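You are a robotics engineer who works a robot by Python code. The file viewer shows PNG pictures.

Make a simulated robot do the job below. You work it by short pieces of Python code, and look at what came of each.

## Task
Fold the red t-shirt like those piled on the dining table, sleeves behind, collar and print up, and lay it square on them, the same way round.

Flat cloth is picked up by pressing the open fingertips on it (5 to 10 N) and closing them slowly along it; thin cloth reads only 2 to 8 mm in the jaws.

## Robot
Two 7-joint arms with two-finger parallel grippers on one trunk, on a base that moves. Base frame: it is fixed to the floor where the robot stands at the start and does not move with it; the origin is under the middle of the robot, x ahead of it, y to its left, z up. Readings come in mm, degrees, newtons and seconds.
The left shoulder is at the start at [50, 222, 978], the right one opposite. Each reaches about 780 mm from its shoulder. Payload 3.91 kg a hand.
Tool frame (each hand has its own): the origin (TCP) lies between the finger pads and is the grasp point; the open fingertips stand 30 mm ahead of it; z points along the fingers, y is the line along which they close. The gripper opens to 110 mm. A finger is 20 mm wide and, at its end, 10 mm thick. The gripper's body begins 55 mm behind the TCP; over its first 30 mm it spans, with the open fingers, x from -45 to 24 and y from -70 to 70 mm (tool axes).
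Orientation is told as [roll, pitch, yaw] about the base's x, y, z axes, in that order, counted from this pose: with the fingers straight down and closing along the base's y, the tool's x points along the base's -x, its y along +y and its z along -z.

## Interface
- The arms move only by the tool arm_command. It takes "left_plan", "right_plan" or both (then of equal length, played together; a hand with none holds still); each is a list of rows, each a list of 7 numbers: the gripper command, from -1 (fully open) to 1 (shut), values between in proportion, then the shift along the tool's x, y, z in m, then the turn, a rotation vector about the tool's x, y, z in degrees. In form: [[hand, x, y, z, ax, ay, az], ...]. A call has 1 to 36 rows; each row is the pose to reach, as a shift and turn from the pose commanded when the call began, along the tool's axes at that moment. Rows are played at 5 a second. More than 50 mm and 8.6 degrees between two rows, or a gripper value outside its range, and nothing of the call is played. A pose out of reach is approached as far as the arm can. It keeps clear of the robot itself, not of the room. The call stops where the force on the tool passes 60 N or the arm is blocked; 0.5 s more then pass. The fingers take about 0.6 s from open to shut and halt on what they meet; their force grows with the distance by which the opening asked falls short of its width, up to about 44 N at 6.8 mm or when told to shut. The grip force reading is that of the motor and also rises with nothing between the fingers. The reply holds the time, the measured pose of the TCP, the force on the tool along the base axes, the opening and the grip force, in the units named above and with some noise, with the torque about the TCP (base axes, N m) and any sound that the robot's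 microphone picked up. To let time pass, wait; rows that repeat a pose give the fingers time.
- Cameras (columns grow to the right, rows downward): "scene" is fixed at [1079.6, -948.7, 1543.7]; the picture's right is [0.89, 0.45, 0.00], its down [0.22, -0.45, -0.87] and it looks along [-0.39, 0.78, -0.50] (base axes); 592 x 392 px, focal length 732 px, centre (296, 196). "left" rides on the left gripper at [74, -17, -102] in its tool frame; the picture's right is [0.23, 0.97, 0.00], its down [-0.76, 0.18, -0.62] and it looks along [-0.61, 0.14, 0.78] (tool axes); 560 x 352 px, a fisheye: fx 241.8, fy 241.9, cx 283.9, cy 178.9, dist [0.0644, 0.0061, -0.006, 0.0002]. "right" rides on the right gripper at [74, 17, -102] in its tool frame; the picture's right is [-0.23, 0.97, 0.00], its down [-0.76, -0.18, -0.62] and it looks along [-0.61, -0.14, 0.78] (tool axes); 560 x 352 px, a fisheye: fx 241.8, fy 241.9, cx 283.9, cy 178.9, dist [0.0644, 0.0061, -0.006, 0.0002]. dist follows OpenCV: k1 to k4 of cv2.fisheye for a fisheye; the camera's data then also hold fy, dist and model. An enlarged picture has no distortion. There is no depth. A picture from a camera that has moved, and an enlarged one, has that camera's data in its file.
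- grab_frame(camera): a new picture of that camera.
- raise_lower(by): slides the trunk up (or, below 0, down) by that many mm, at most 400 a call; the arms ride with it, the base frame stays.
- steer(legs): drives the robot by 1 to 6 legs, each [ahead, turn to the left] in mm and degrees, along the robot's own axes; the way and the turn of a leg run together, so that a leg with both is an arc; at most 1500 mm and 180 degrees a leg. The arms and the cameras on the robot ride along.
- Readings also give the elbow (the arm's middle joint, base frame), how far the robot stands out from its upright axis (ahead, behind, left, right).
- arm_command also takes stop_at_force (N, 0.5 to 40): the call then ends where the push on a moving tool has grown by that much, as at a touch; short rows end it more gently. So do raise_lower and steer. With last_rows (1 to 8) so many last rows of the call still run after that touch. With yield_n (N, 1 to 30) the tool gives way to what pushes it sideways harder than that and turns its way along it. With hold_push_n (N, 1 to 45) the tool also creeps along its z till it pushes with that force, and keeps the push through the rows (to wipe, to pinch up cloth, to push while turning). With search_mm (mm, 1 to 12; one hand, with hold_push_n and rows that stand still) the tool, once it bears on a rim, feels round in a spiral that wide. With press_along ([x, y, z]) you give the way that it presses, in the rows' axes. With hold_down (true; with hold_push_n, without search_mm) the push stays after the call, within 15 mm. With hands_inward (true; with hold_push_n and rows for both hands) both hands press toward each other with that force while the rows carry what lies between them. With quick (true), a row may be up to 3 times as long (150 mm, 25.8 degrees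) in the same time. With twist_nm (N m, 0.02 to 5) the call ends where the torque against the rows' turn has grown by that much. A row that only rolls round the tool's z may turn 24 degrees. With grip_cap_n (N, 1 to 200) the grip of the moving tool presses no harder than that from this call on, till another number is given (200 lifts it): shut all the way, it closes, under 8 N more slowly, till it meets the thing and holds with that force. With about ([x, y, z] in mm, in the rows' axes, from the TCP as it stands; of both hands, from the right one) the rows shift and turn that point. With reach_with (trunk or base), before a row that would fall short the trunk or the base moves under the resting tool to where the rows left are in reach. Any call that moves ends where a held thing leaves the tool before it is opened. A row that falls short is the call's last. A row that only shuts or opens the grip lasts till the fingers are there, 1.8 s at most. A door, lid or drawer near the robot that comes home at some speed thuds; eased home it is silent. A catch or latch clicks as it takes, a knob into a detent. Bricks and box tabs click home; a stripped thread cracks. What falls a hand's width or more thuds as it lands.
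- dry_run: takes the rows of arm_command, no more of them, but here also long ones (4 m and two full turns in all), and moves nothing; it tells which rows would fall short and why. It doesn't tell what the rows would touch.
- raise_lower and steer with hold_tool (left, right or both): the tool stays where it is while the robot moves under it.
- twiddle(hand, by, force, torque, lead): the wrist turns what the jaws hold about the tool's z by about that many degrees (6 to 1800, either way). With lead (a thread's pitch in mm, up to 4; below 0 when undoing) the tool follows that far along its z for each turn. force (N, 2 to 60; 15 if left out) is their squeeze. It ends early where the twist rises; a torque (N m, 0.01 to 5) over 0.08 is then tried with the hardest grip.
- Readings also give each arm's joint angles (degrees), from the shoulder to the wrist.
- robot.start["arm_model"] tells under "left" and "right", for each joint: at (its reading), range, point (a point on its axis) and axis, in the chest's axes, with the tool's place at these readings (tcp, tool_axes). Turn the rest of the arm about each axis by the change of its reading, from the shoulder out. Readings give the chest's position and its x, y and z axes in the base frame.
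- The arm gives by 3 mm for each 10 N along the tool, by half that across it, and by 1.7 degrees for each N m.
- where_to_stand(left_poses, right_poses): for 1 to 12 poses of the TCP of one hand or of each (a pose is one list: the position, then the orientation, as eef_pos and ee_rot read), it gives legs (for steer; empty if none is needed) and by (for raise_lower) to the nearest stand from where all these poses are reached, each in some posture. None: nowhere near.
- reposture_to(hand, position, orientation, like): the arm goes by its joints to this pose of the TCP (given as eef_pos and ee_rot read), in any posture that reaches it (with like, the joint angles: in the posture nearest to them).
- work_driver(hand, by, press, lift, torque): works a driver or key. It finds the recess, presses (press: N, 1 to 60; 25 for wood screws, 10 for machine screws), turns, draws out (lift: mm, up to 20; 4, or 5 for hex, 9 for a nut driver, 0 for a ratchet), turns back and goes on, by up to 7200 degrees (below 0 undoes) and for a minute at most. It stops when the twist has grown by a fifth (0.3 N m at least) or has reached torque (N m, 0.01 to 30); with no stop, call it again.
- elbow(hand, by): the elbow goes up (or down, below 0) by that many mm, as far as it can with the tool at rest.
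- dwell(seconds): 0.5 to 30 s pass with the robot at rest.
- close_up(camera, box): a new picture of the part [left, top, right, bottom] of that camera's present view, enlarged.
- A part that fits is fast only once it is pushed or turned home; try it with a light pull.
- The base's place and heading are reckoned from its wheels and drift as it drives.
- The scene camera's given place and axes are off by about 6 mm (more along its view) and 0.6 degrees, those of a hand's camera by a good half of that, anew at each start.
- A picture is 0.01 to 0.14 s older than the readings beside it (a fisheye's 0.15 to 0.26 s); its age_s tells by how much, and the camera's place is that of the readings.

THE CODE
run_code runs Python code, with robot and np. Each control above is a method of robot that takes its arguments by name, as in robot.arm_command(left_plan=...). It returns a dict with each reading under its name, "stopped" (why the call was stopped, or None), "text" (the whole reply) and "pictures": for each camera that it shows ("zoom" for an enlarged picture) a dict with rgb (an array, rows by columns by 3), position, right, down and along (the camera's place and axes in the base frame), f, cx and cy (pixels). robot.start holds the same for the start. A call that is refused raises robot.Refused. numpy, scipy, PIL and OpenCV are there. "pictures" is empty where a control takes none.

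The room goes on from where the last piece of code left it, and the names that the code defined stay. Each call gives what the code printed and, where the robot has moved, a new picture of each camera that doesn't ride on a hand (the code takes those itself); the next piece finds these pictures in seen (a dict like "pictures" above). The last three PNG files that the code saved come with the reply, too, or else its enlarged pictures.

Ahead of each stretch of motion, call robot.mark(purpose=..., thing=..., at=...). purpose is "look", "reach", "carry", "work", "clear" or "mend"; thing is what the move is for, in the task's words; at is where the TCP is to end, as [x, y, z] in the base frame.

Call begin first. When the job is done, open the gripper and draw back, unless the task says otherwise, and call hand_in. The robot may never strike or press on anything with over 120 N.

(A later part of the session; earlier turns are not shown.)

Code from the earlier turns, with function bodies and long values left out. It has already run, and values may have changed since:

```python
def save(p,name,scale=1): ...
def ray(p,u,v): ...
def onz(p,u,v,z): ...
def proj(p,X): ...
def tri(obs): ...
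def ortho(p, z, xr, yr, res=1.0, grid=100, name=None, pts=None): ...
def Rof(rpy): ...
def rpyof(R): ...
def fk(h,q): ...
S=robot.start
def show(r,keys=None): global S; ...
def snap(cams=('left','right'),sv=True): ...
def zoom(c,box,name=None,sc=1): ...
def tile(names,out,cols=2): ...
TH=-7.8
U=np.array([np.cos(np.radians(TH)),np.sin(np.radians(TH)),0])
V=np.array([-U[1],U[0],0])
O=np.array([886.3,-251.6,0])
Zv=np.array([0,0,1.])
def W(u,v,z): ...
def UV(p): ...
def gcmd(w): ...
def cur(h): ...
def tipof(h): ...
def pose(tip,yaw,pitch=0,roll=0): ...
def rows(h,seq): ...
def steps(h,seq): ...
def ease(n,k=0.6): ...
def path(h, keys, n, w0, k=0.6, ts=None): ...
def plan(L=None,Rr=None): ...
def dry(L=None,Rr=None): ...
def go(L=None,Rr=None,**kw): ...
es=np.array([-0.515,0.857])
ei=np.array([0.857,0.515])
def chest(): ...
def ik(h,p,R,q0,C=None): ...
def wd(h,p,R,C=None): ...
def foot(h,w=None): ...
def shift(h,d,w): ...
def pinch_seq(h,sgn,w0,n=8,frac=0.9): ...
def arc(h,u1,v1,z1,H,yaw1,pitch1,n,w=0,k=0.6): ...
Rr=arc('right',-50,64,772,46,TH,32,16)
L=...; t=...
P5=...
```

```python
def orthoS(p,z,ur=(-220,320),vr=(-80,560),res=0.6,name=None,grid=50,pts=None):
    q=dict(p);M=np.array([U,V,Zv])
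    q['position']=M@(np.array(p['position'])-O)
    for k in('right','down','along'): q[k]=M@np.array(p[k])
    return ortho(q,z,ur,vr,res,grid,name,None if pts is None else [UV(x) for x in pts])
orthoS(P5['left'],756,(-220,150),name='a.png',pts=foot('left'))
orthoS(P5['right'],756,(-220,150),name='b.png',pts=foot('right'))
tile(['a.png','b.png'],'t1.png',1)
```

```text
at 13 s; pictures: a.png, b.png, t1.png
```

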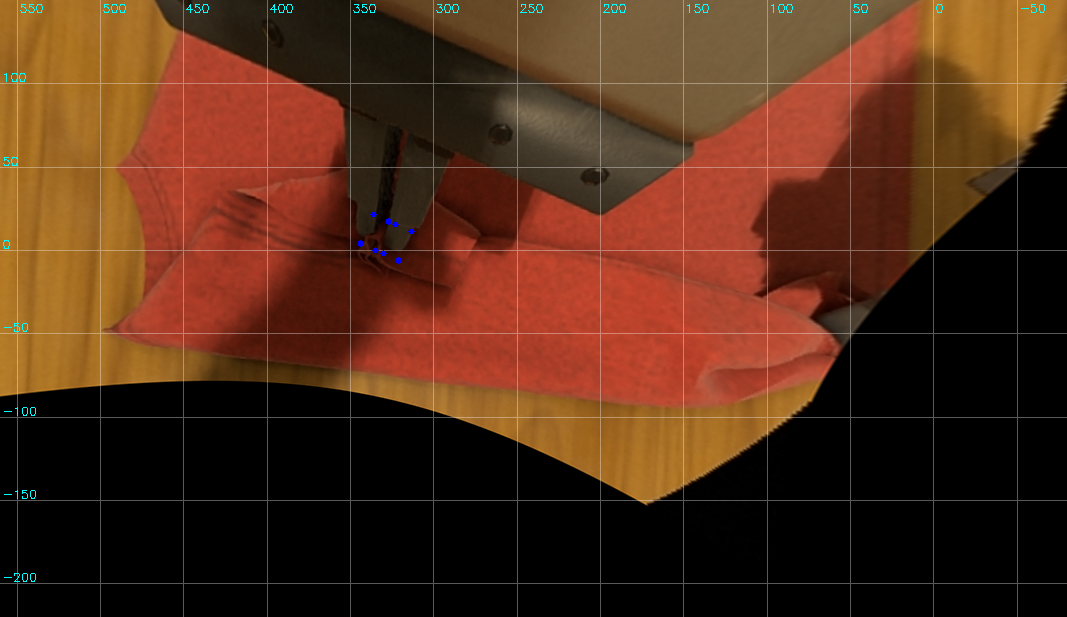

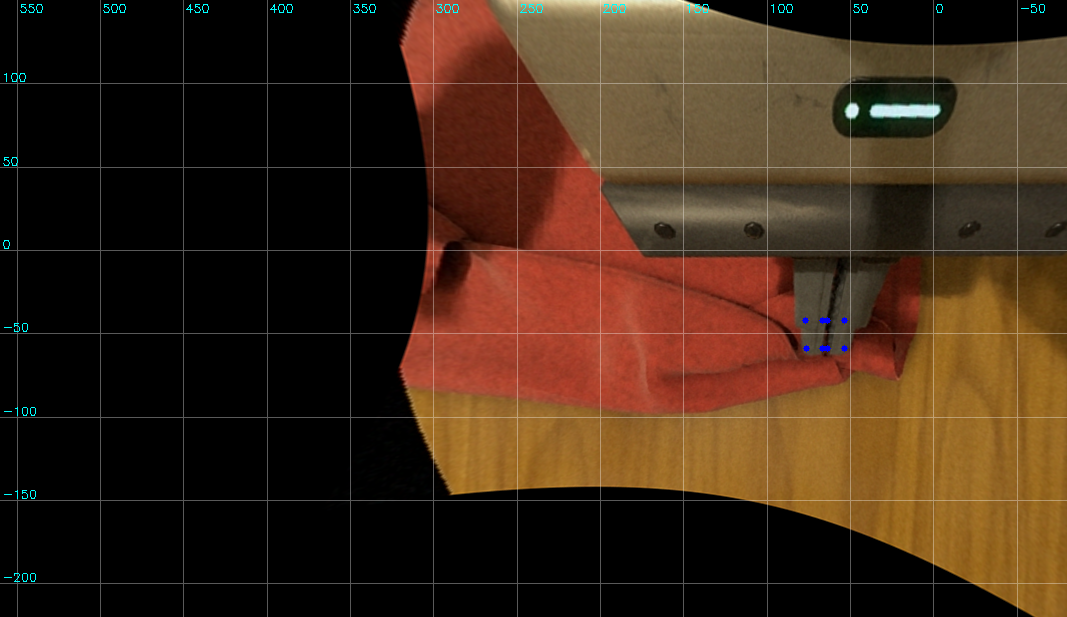

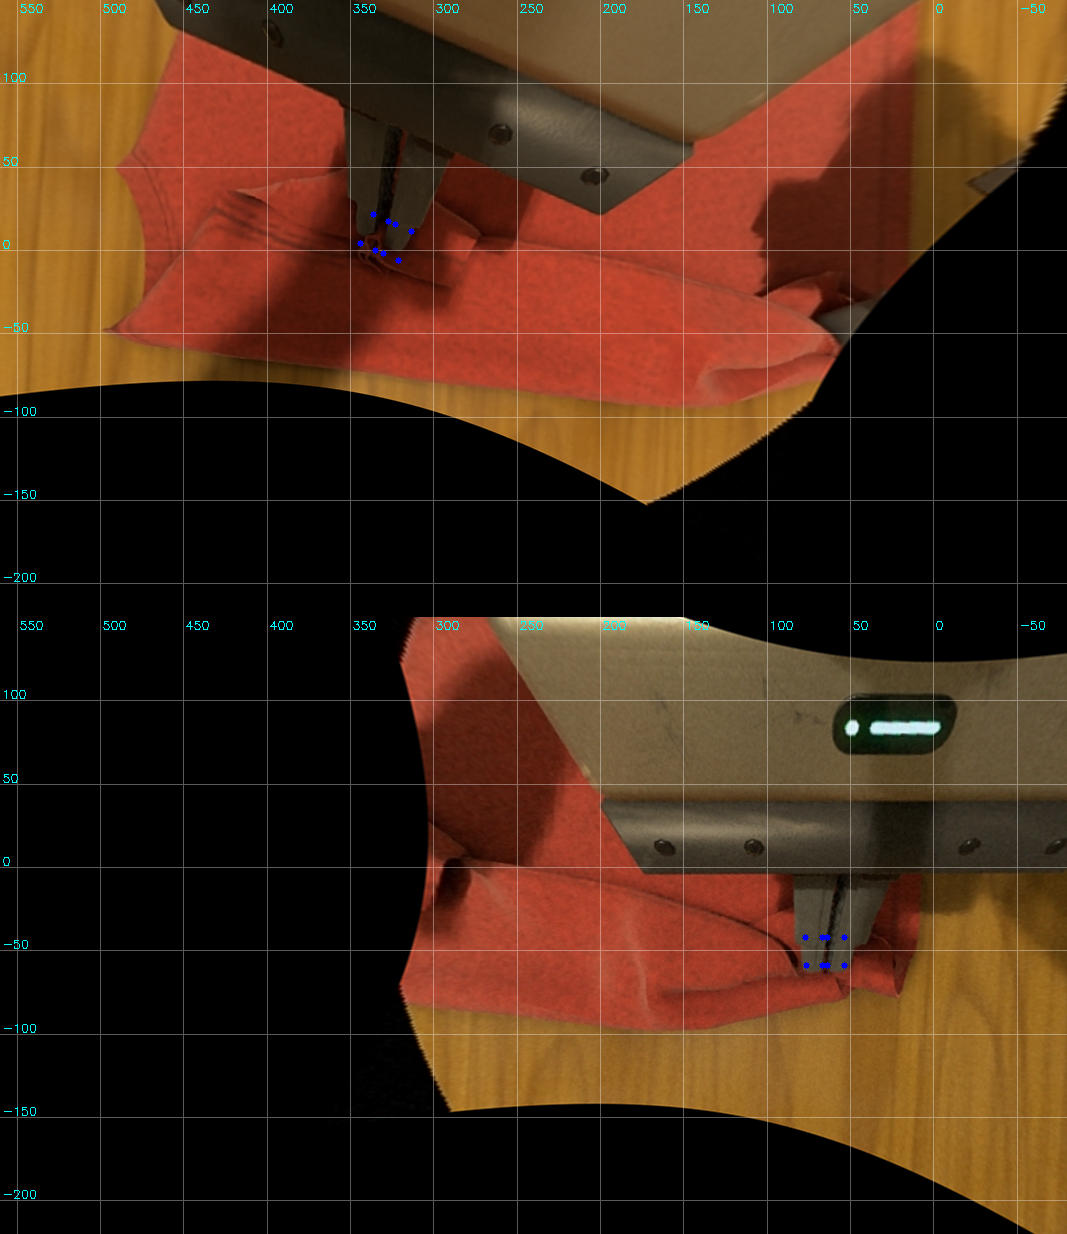

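```python
zoom('left',[190,70,430,230],'z1.png',1.6);zoom('right',[200,60,440,230],'z2.png',1.6)
orthoS(P5['right'],785,(-180,220),(-380,-40),0.4,name='a.png');
```

```text
at 13 s; pictures: z1.png, z2.png, a.png
```

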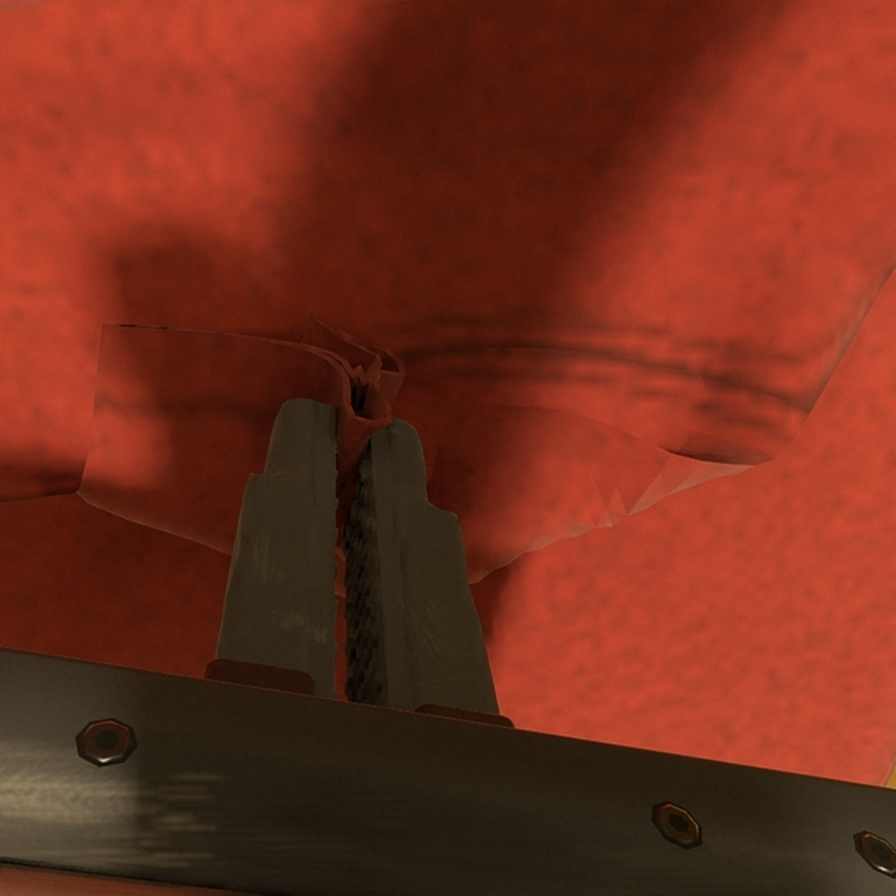

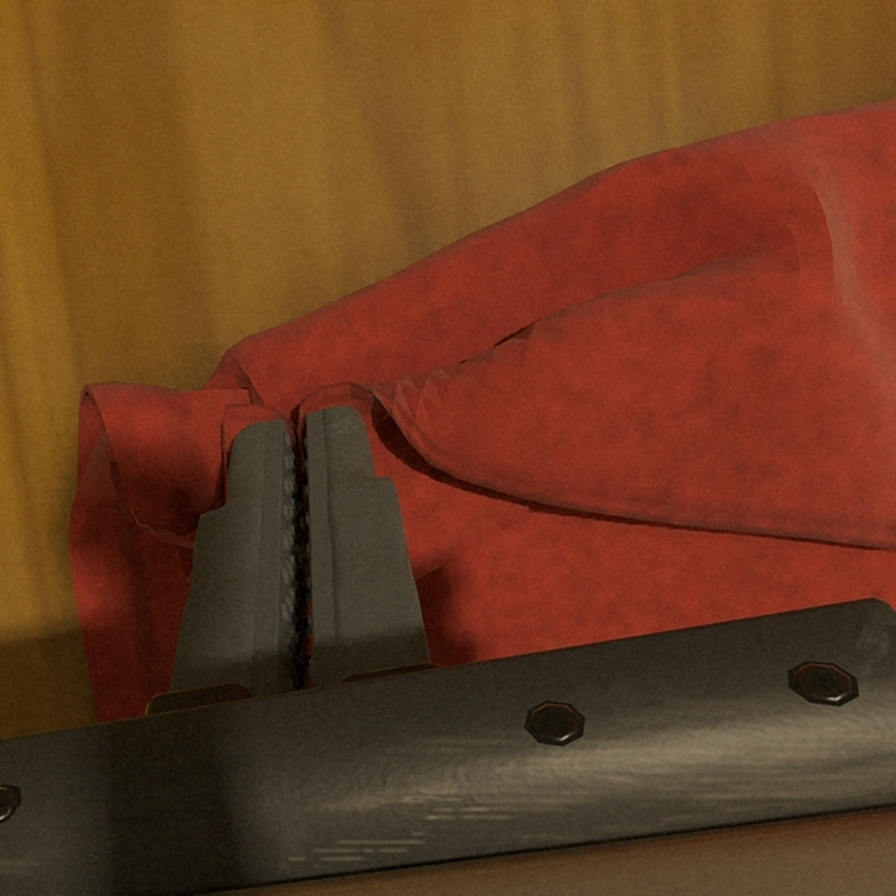

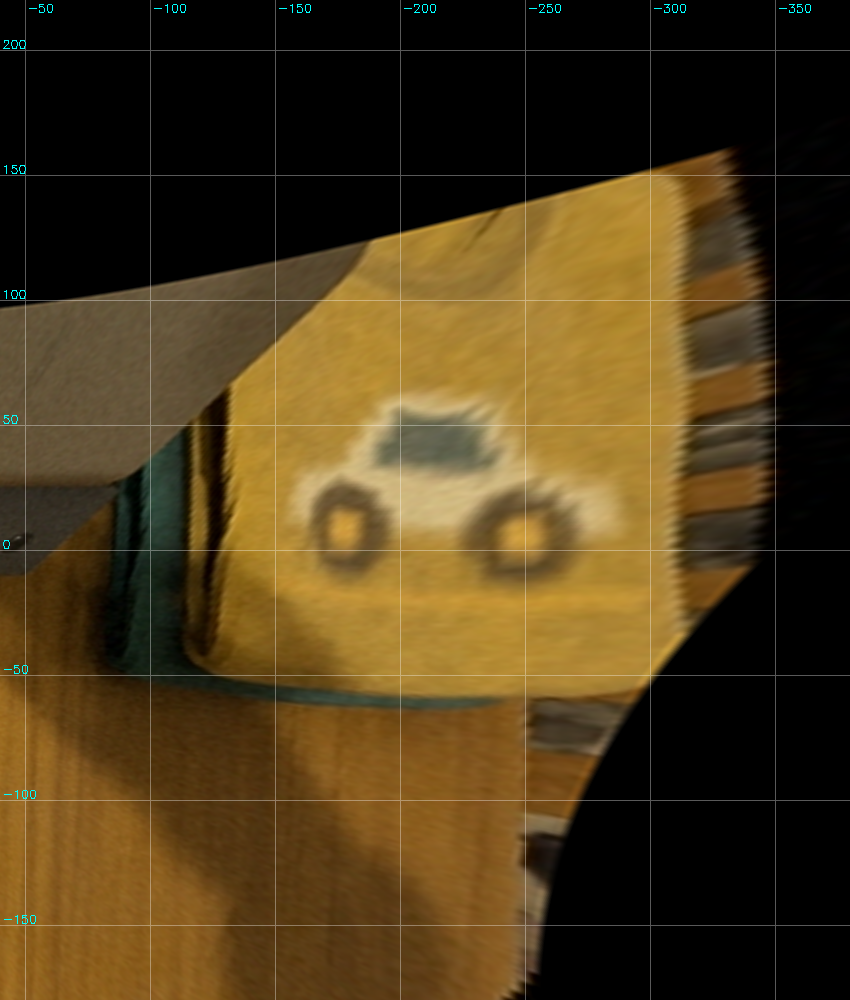

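```python
L=path('left',[(W(-18,340,812),[0,20,TH-20],0),(W(-62,350,806),[0,20,TH-12],0)],8,0)
Rr=path('right',[(W(-58,67,783),[0,34,TH],0),(W(-72,69,780),[0,38,TH],0)],8,0)
t=robot.dry_run(**plan(L,Rr))['text'];print(t)
def look(z=756,ur=(-220,150),vr=(-80,560)):
    p=snap(sv=False)
    orthoS(p['left'],z,ur,vr,name='a.png',pts=foot('left'))
    orthoS(p['right'],z,ur,vr,name='b.png',pts=foot('right'))
    save(p['left'],'left.png',2);save(p['right'],'right.png',2)
    tile(['a.png','b.png'],'t1.png',1)
    return p
if 'short' not in t:
    robot.mark(purpose='mend',thing='near crease of the red t-shirt',at=list(map(float,L[-1][0])))
    go(L,Rr);P6=look()
```

```text
every row is in reach
t 14.8 stopped None base [413.3, -31.1, -9.3] chest [414.3, -32.7, 977.3] out [620.0, 290.0, 450.0, 320.0]
  left [882.4, 99.4, 834.4] [0.1, 20.2, -20.0] F [-0.8, 0.0, 1.3] gap 5.0 5.5 elb [762.0, 298.0, 1051.0] q [108.7, 35.9, -111.7, 85.3, -62.6, 98.0, -145.6]
  right [842.7, -176.0, 803.1] [-0.3, 38.1, -7.9] F [1.3, -1.2, 2.1] gap 3.0 44.0 elb [715.0, -332.0, 1016.0] q [99.2, 8.2, -115.5, 56.0, -43.5, 104.9, -138.3]
  tip uv left [-61.6 349.5 806.2]
  tip uv right [-72.   68.9 779.5]
["left joints allow a turn about the tool's z of: [30.0, -330.0]", "right joints allow a turn about the tool's z of: [320.0, -40.0]"]
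at 16 s; pictures: scene, left.png, right.png, t1.png
```

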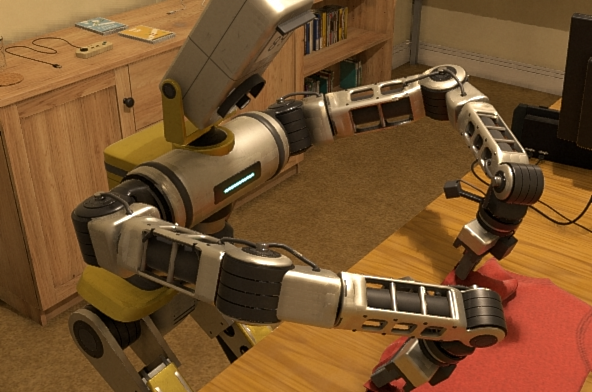

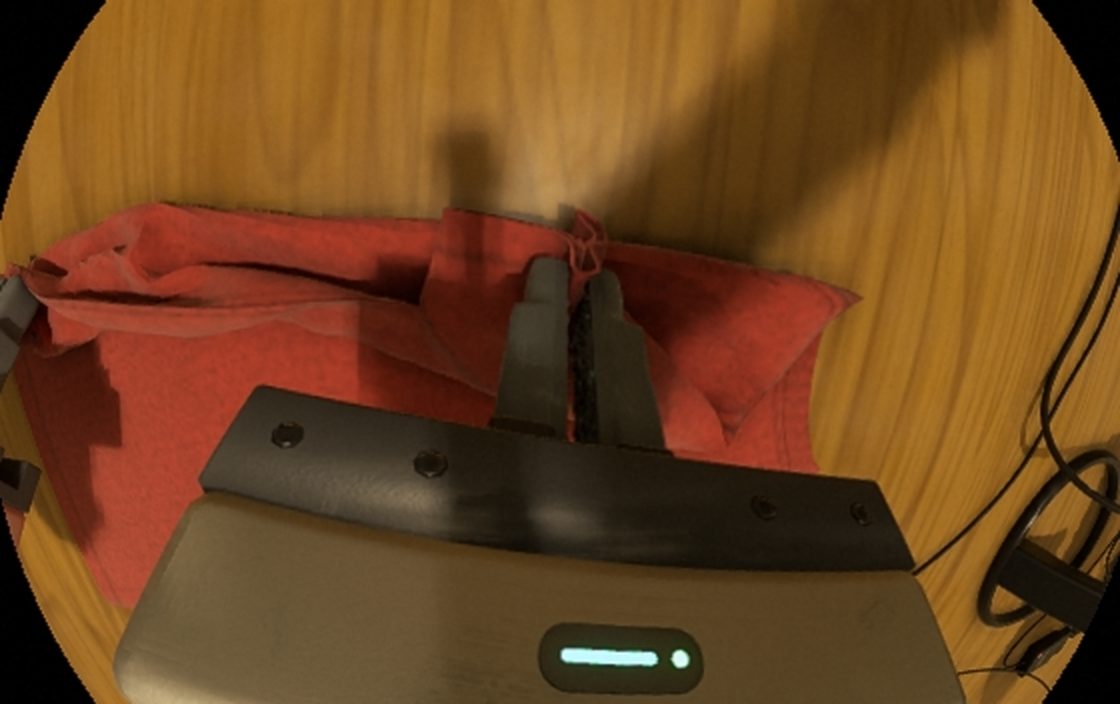

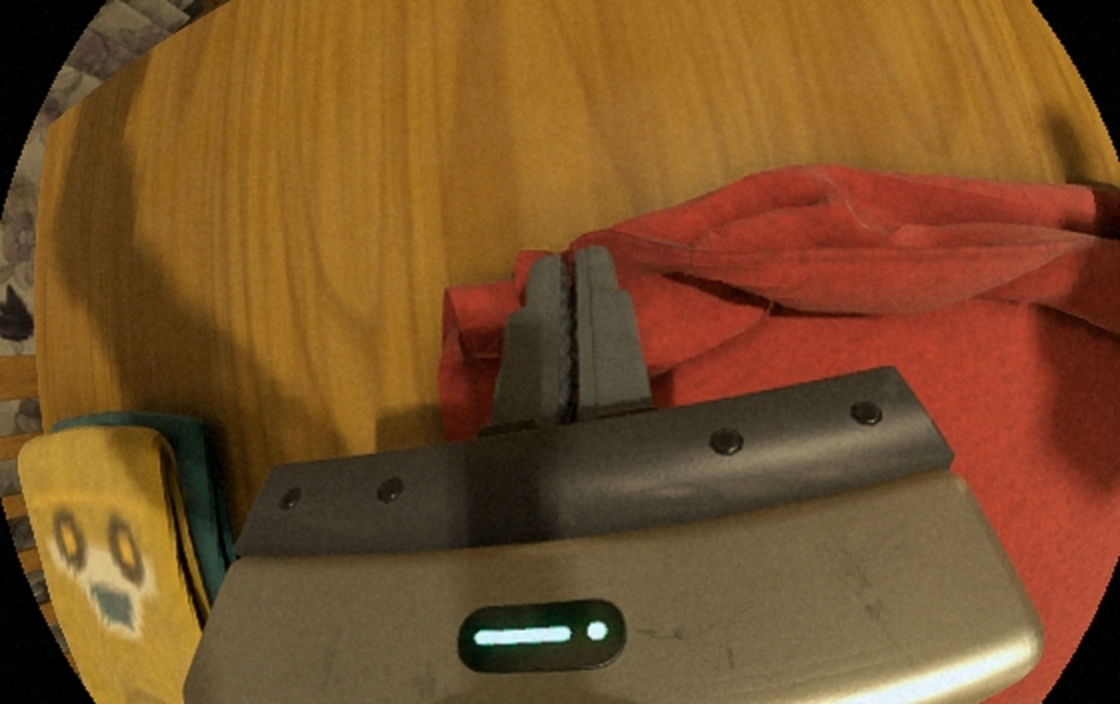

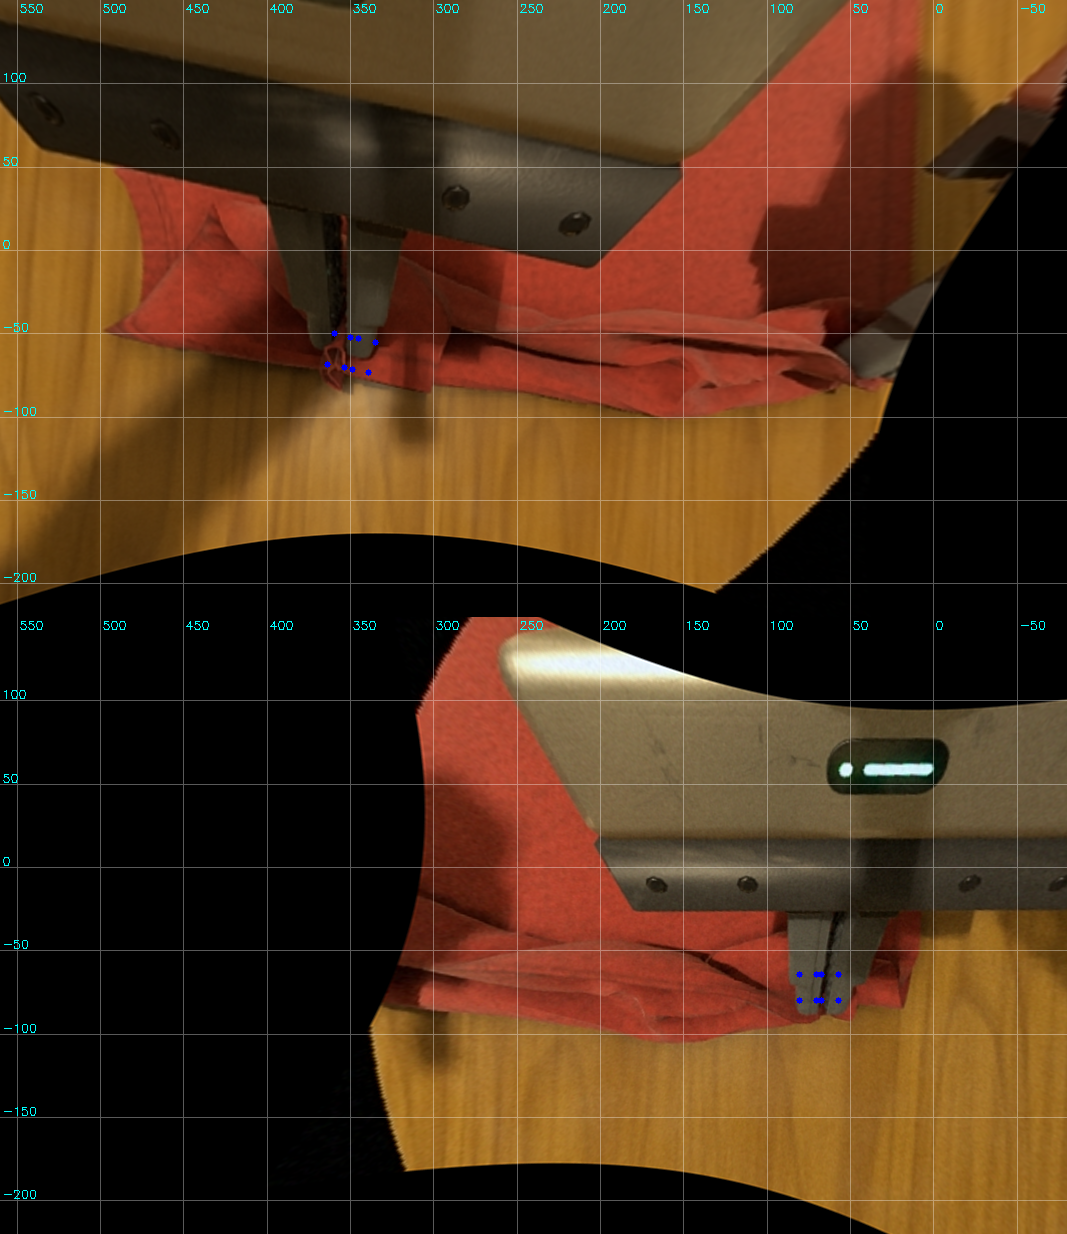

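```python
L=path('left',[(W(-140,340,815),[0,15,TH+8],0),(W(-212,331,782),[0,11,TH+27],0),(W(-229,329,756),[0,10,TH+31],0)],11,0)
Rr=path('right',[(W(-118,67,789),[0,20,TH],0),(W(-160,65,772),[0,5,TH],0),(W(-172,64,755),[0,0,TH],0)],11,0)
t=robot.dry_run(**plan(L,Rr))['text'];print(t,steps('left',L),steps('right',Rr))
if 'short' not in t:
    robot.mark(purpose='mend',thing='lay the near flap of the red t-shirt flat again',at=list(map(float,L[-1][0])))
    go(L,Rr);P7=look(753,(-320,50))
```

```text
every row is in reach (np.float64(23.7), np.float64(5.9)) (np.float64(16.2), np.float64(4.8))
t 21.3 stopped None base [413.3, -31.1, -9.3] chest [414.2, -32.8, 977.1] out [370.0, 290.0, 530.0, 400.0]
  left [708.5, 106.5, 786.5] [0.1, 10.1, 23.2] F [-0.4, 0.2, 1.8] gap 5.0 5.7 elb [693.0, 395.0, 1047.0] q [117.4, 58.3, -120.8, 138.0, -75.5, 72.3, -75.2]
  right [724.3, -164.6, 785.2] [0.1, -0.1, -7.7] F [-0.7, -0.1, 2.3] gap 3.0 43.5 elb [649.0, -406.0, 1115.0] q [122.1, 24.6, -123.4, 123.9, -73.8, 59.7, -95.2]
  tip uv left [-229.3  328.   757. ]
  tip uv right [-172.3   64.3  755.2]
["left joints allow a turn about the tool's z of: [100.0, -250.0]", "right joints allow a turn about the tool's z of: [290.0, -80.0]"]
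at 21 s; pictures: scene, left.png, right.png, t1.png
```

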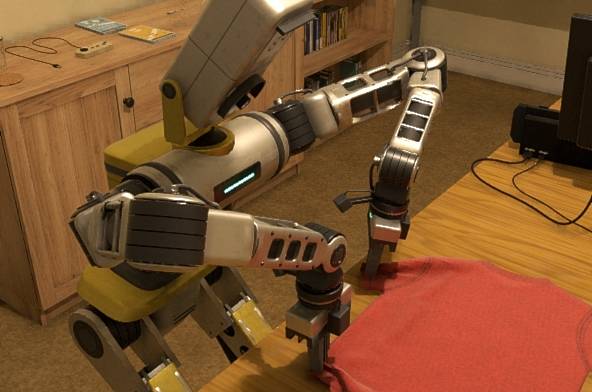

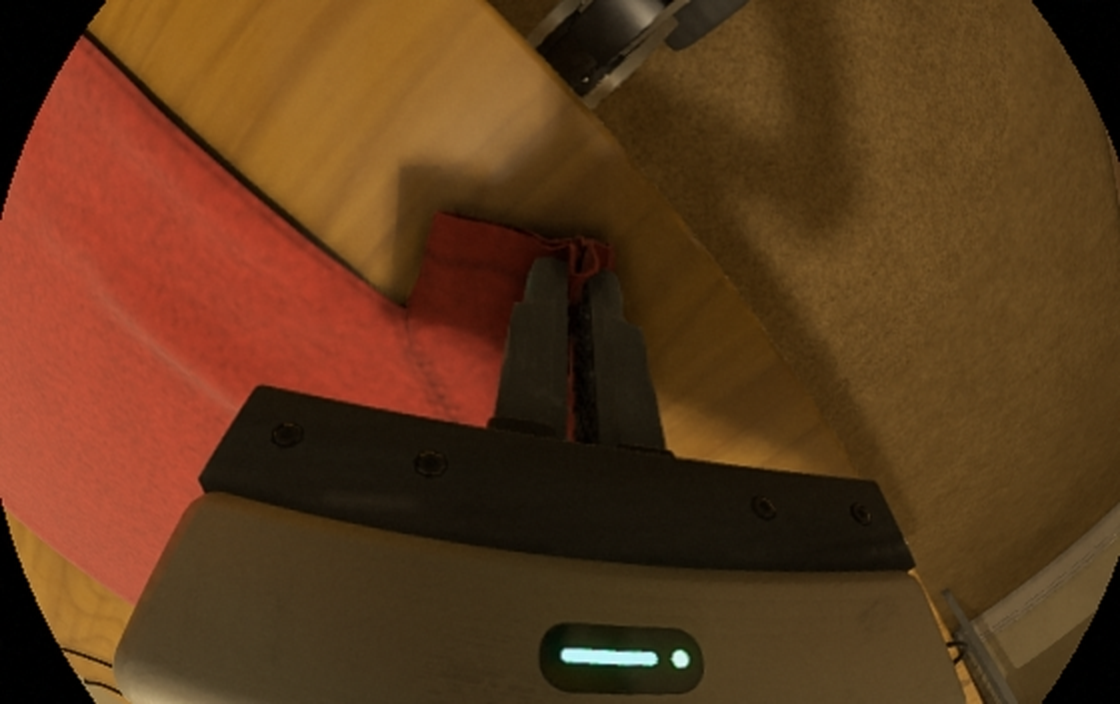

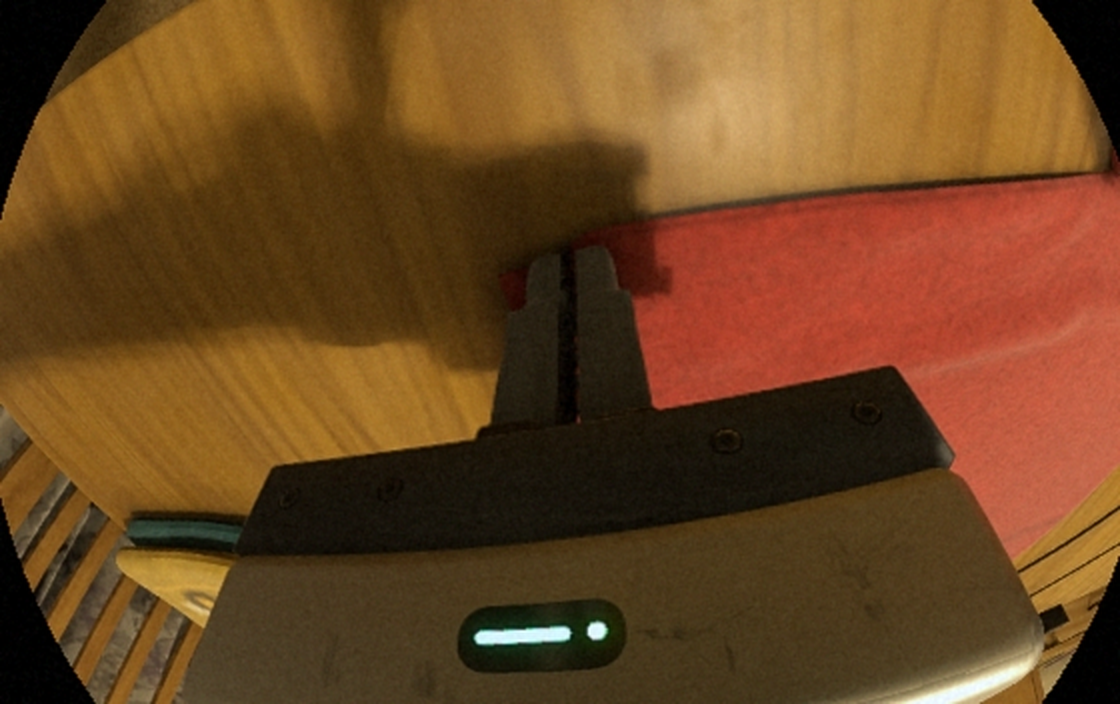

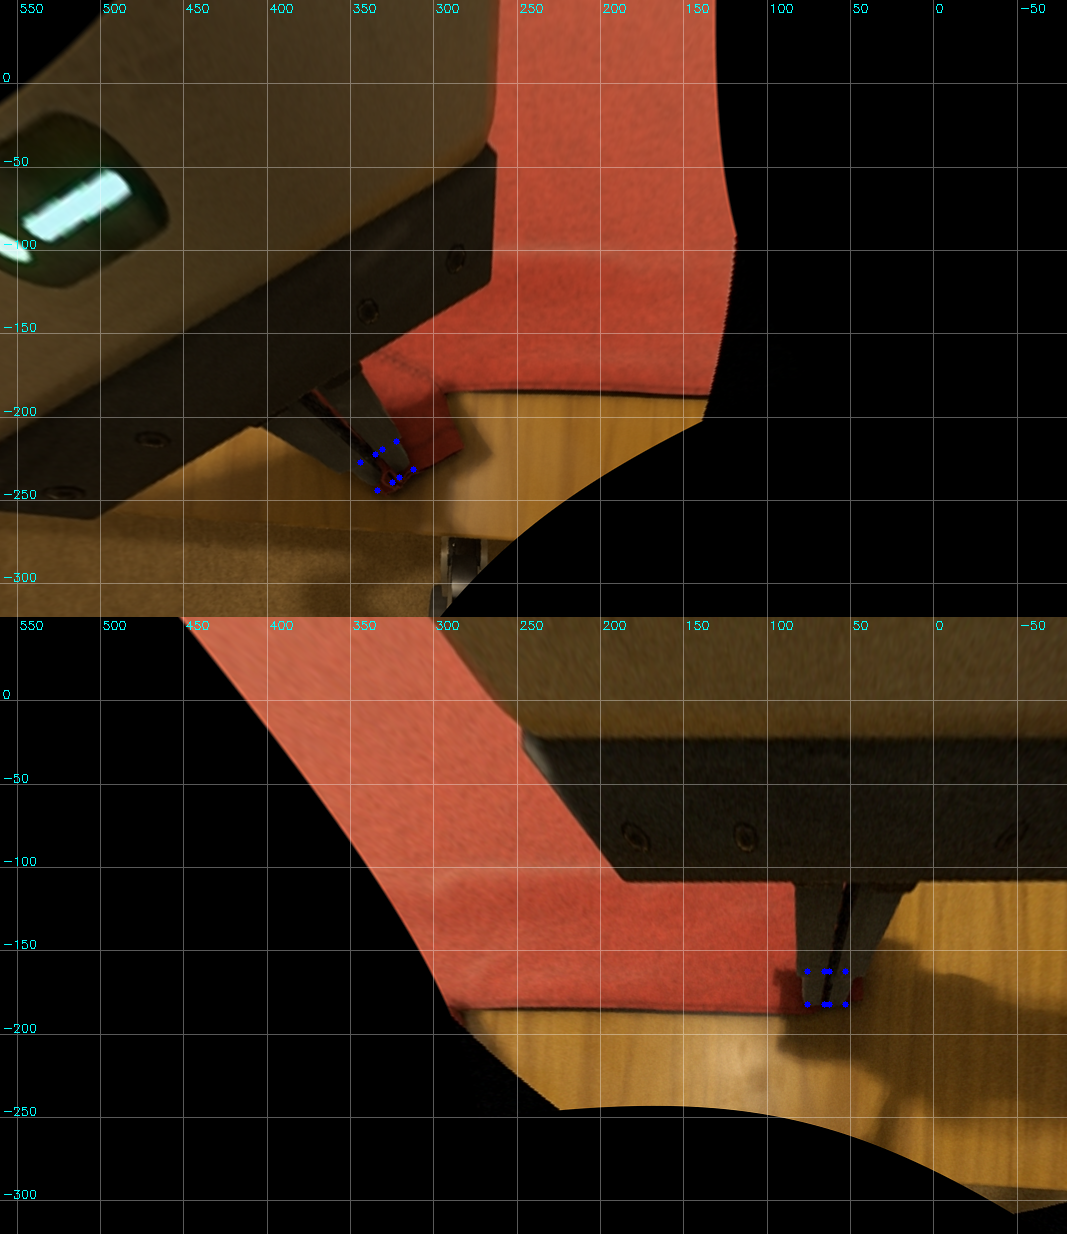

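```python
zoom('left',[240,90,350,180],'a.png');zoom('right',[230,90,340,180],'b.png');tile(['a.png','b.png'],'t1.png')
zoom('scene',[330,230,470,320],'z1.png',1.6);zoom('scene',[270,310,400,392],'z2.png',1.6);
```

```text
at 21 s; pictures: t1.png, z1.png, z2.png
```

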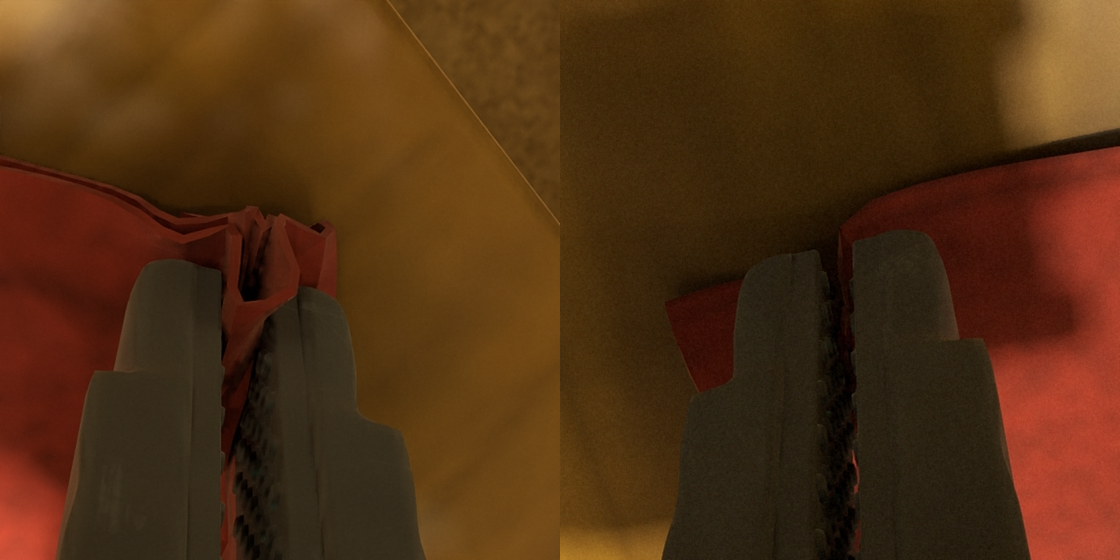

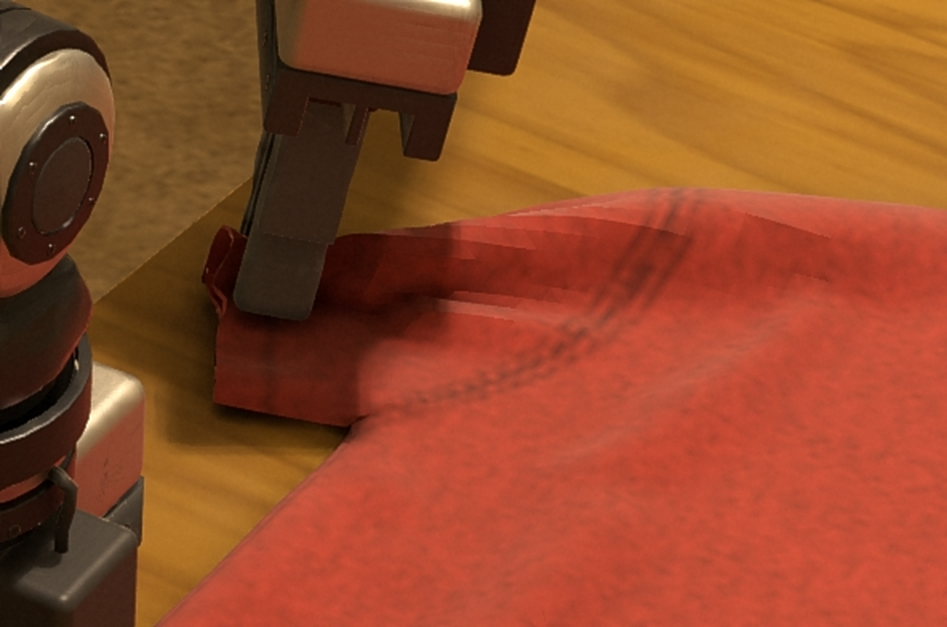

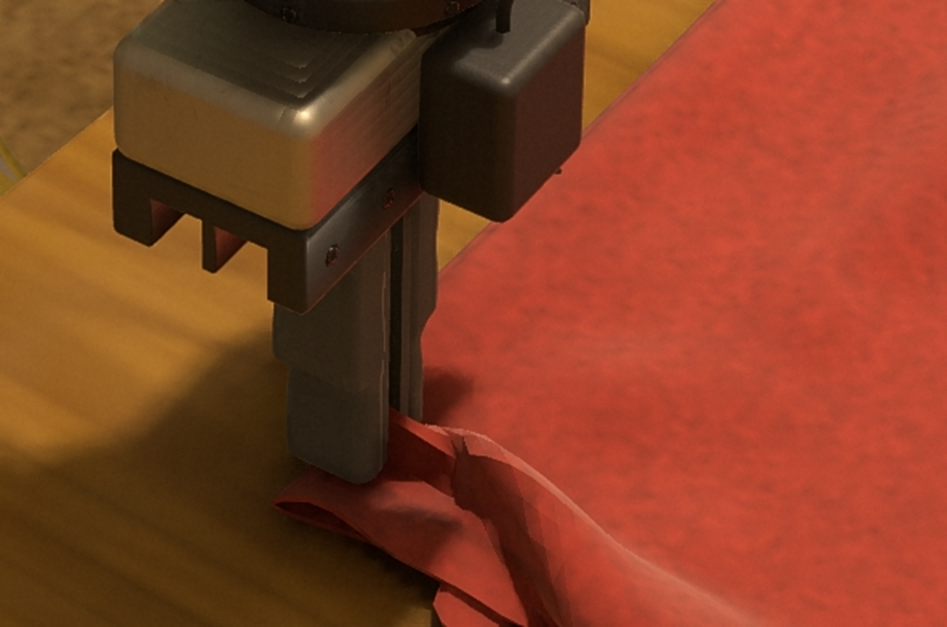

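```python
def spread_seq(h,sgn,w1,dz,n=6,frac=0.95):
    p,R=cur(h);p=p-dz*Zv;seq=[(p,R,0)]
    for i in range(1,n+1):
        w=4+(w1-4)*i/n
        seq.append((p+sgn*R[:,1]*frac*(w-4)/2,R,w))
    return seq
L=spread_seq('left',1,50,3.5);Rr=spread_seq('right',-1,52,3.5)
robot.mark(purpose='mend',thing='spread the pleats of the red t-shirt',at=list(map(float,L[-1][0])))
r=go(L,Rr,hold_push_n=5)
P8=snap()
```

```text
t 23.2 stopped None base [413.3, -31.1, -9.3] chest [414.2, -32.7, 977.0] out [370.0, 290.0, 550.0, 420.0]
  left [699.8, 126.6, 784.3] [-0.3, 10.1, 23.5] F [-2.0, -0.6, 2.9] gap 50.2 0.1 elb [670.0, 416.0, 1035.0] q [118.1, 64.6, -122.0, 140.8, -77.3, 74.3, -77.2]
  right [721.7, -187.1, 783.1] [0.3, -0.2, -7.7] F [-0.2, 3.0, 1.8] gap 52.1 0.1 elb [636.0, -427.0, 1111.0] q [122.6, 29.3, -125.2, 126.0, -75.5, 60.0, -97.5]
  tip uv left [-240.5  346.5  754.8]
  tip uv right [-171.7   41.7  753.1]
["left joints allow a turn about the tool's z of: [90.0, -250.0]", "right joints allow a turn about the tool's z of: [280.0, -70.0]"]
at 23 s; pictures: scene, left.png, right.png
```

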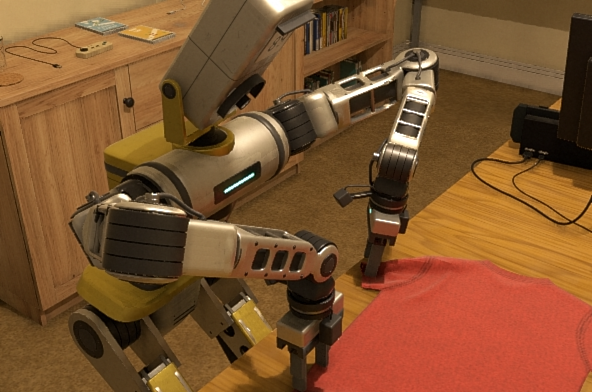

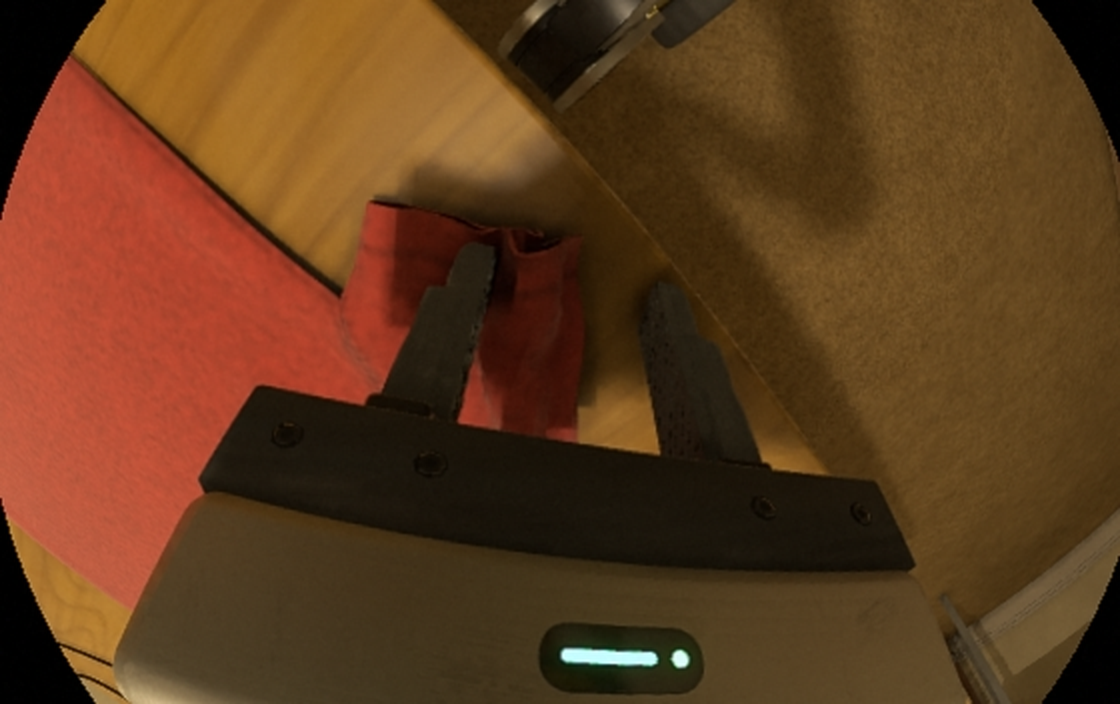

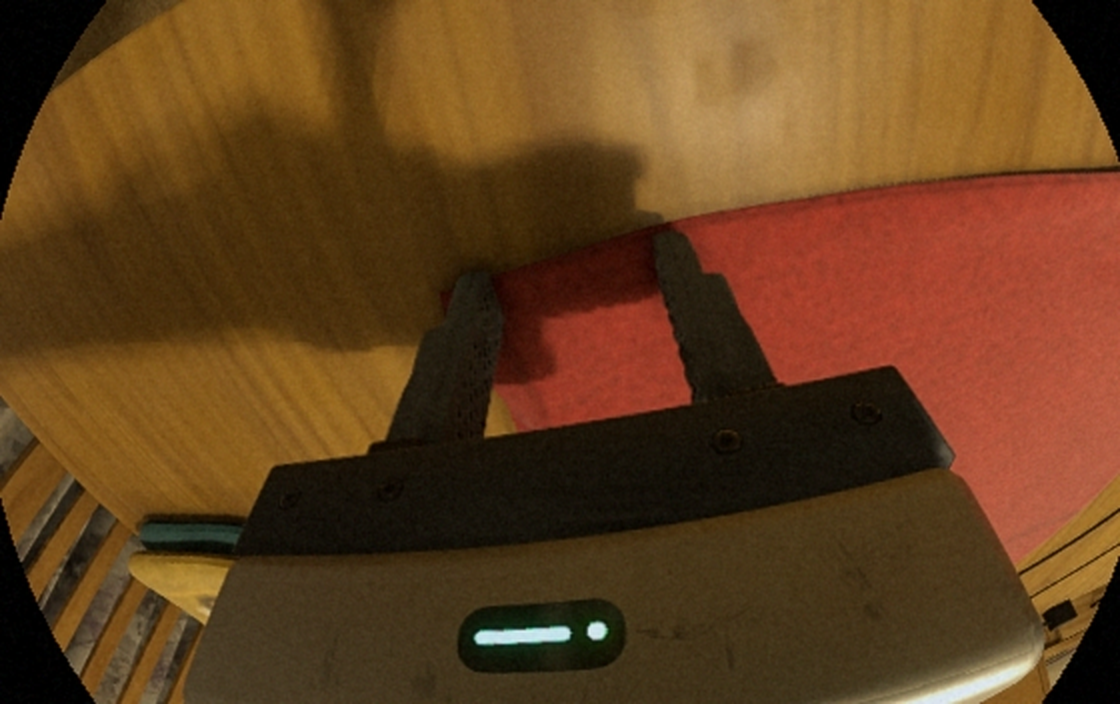

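```python
zoom('left',[200,80,340,220],'z2.png',1.6)
zoom('scene',[330,230,470,320],'z1.png',1.6);
orthoS(P8['left'],754,(-290,-140),(250,420),0.2,name='a.png',grid=10,pts=foot('left'));
```

```text
at 23 s; pictures: z2.png, z1.png, a.png
```

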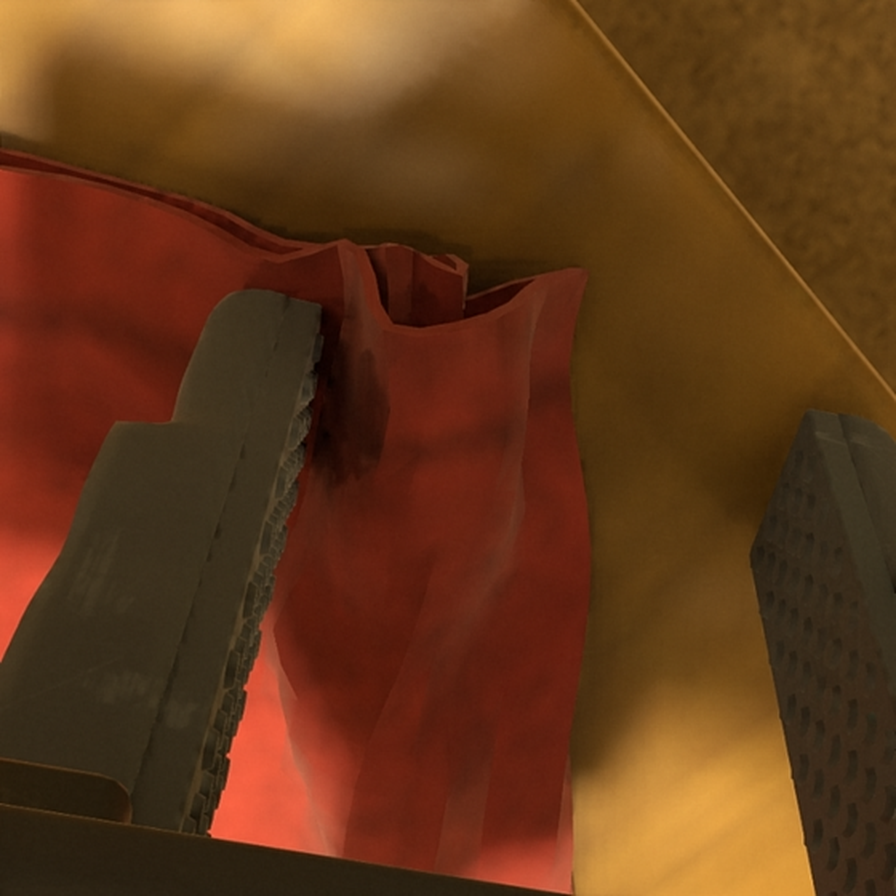

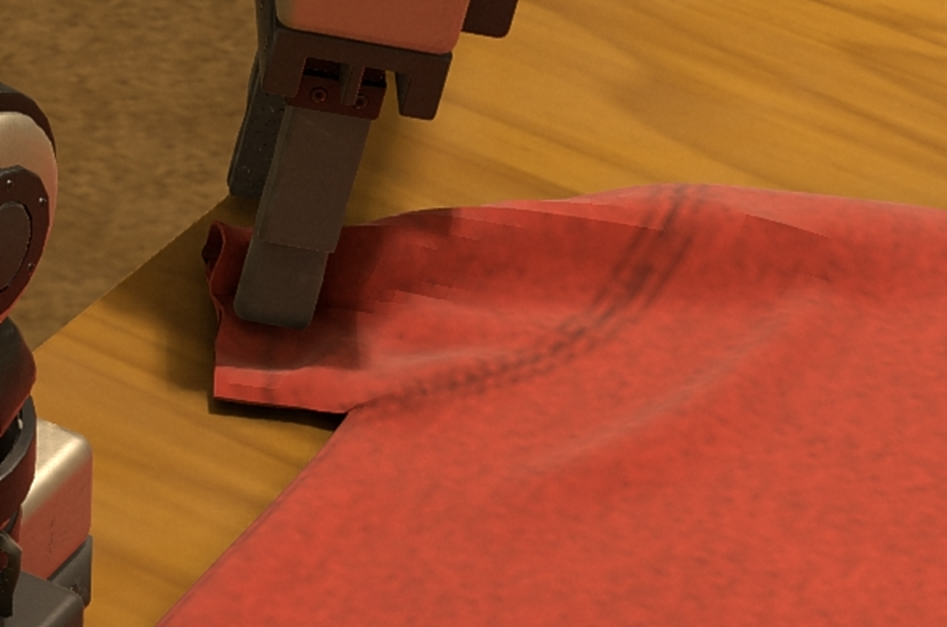

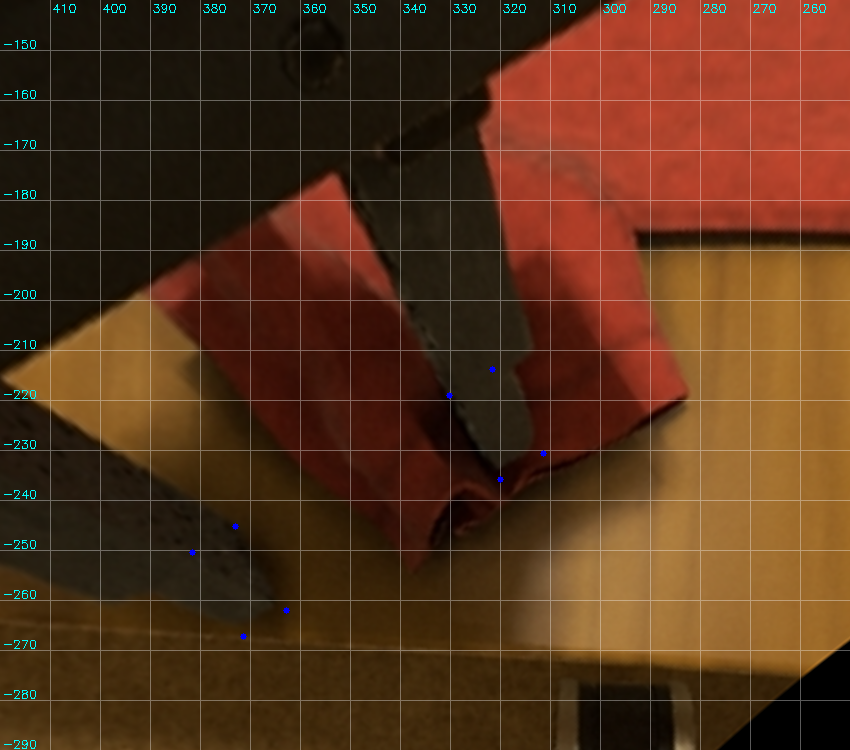

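```python
a=UV(tipof('left'))[:2];b=a-21*es+4*ei
L=path('left',[(W(*a,768),[0,10,TH+31],48),(W(*((a+b)/2),774),[0,10,TH+31],34),(W(*b,768),[0,10,TH+31],25),(W(*b,756),[0,10,TH+31],24)],7,50)
robot.mark(purpose='mend',thing='spread the sleeve of the red t-shirt',at=list(map(float,L[-1][0])))
go(L)
p,R=cur('left');p=p-3*Zv
L=[(p,R,24)]*3+[(p+R[:,1]*(w-24)/2,R,w) for w in np.linspace(24,68,8)[1:]]
go(L,hold_push_n=8)
P9=snap(('left',))
zoom('scene',[330,230,470,320],'z1.png',1.6);
orthoS(P9['left'],754,(-290,-140),(250,420),0.2,name='a.png',grid=10,pts=foot('left'));
```

```text
t 25.4 stopped None base [413.3, -31.1, -9.3] chest [414.1, -32.7, 977.0] out [370.0, 290.0, 530.0, 420.0]
  left [712.1, 108.9, 785.3] [0.3, 10.1, 23.0] F [-0.5, -0.4, 2.1] gap 24.1 0.0 elb [692.0, 396.0, 1042.0] q [116.1, 58.8, -119.8, 137.2, -75.8, 73.2, -76.2]
  right [721.6, -187.0, 782.8] [0.3, -0.2, -7.7] F [0.2, 2.8, 3.5] gap 52.1 0.1 elb [636.0, -426.0, 1111.0] q [122.5, 29.2, -125.3, 126.0, -75.6, 60.0, -97.4]
  tip uv left [-226.1  331.   755.8]
  tip uv right [-171.8   41.8  752.8]
["left joints allow a turn about the tool's z of: [90.0, -250.0]"]
t 27.8 stopped None base [413.3, -31.1, -9.3] chest [414.0, -32.8, 977.0] out [370.0, 290.0, 550.0, 420.0]
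  left [703.3, 128.0, 783.0] [0.0, 9.8, 23.1] F [-0.3, -4.7, 6.5] gap 68.0 0.0 elb [671.0, 416.0, 1032.0] q [116.7, 64.7, -120.8, 140.1, -77.8, 75.2, -77.9]
  right [721.5, -187.0, 782.9] [0.3, -0.2, -7.7] F [0.6, 3.1, 3.4] gap 52.1 0.1 elb [636.0, -427.0, 1111.0] q [122.5, 29.2, -125.3, 126.0, -75.5, 59.9, -97.4]
  tip uv left [-237.2  348.6  753.4]
  tip uv right [-171.9   41.8  752.9]
["left joints allow a turn about the tool's z of: [90.0, -250.0]"]
at 28 s; pictures: scene, left.png, z1.png, a.png
```

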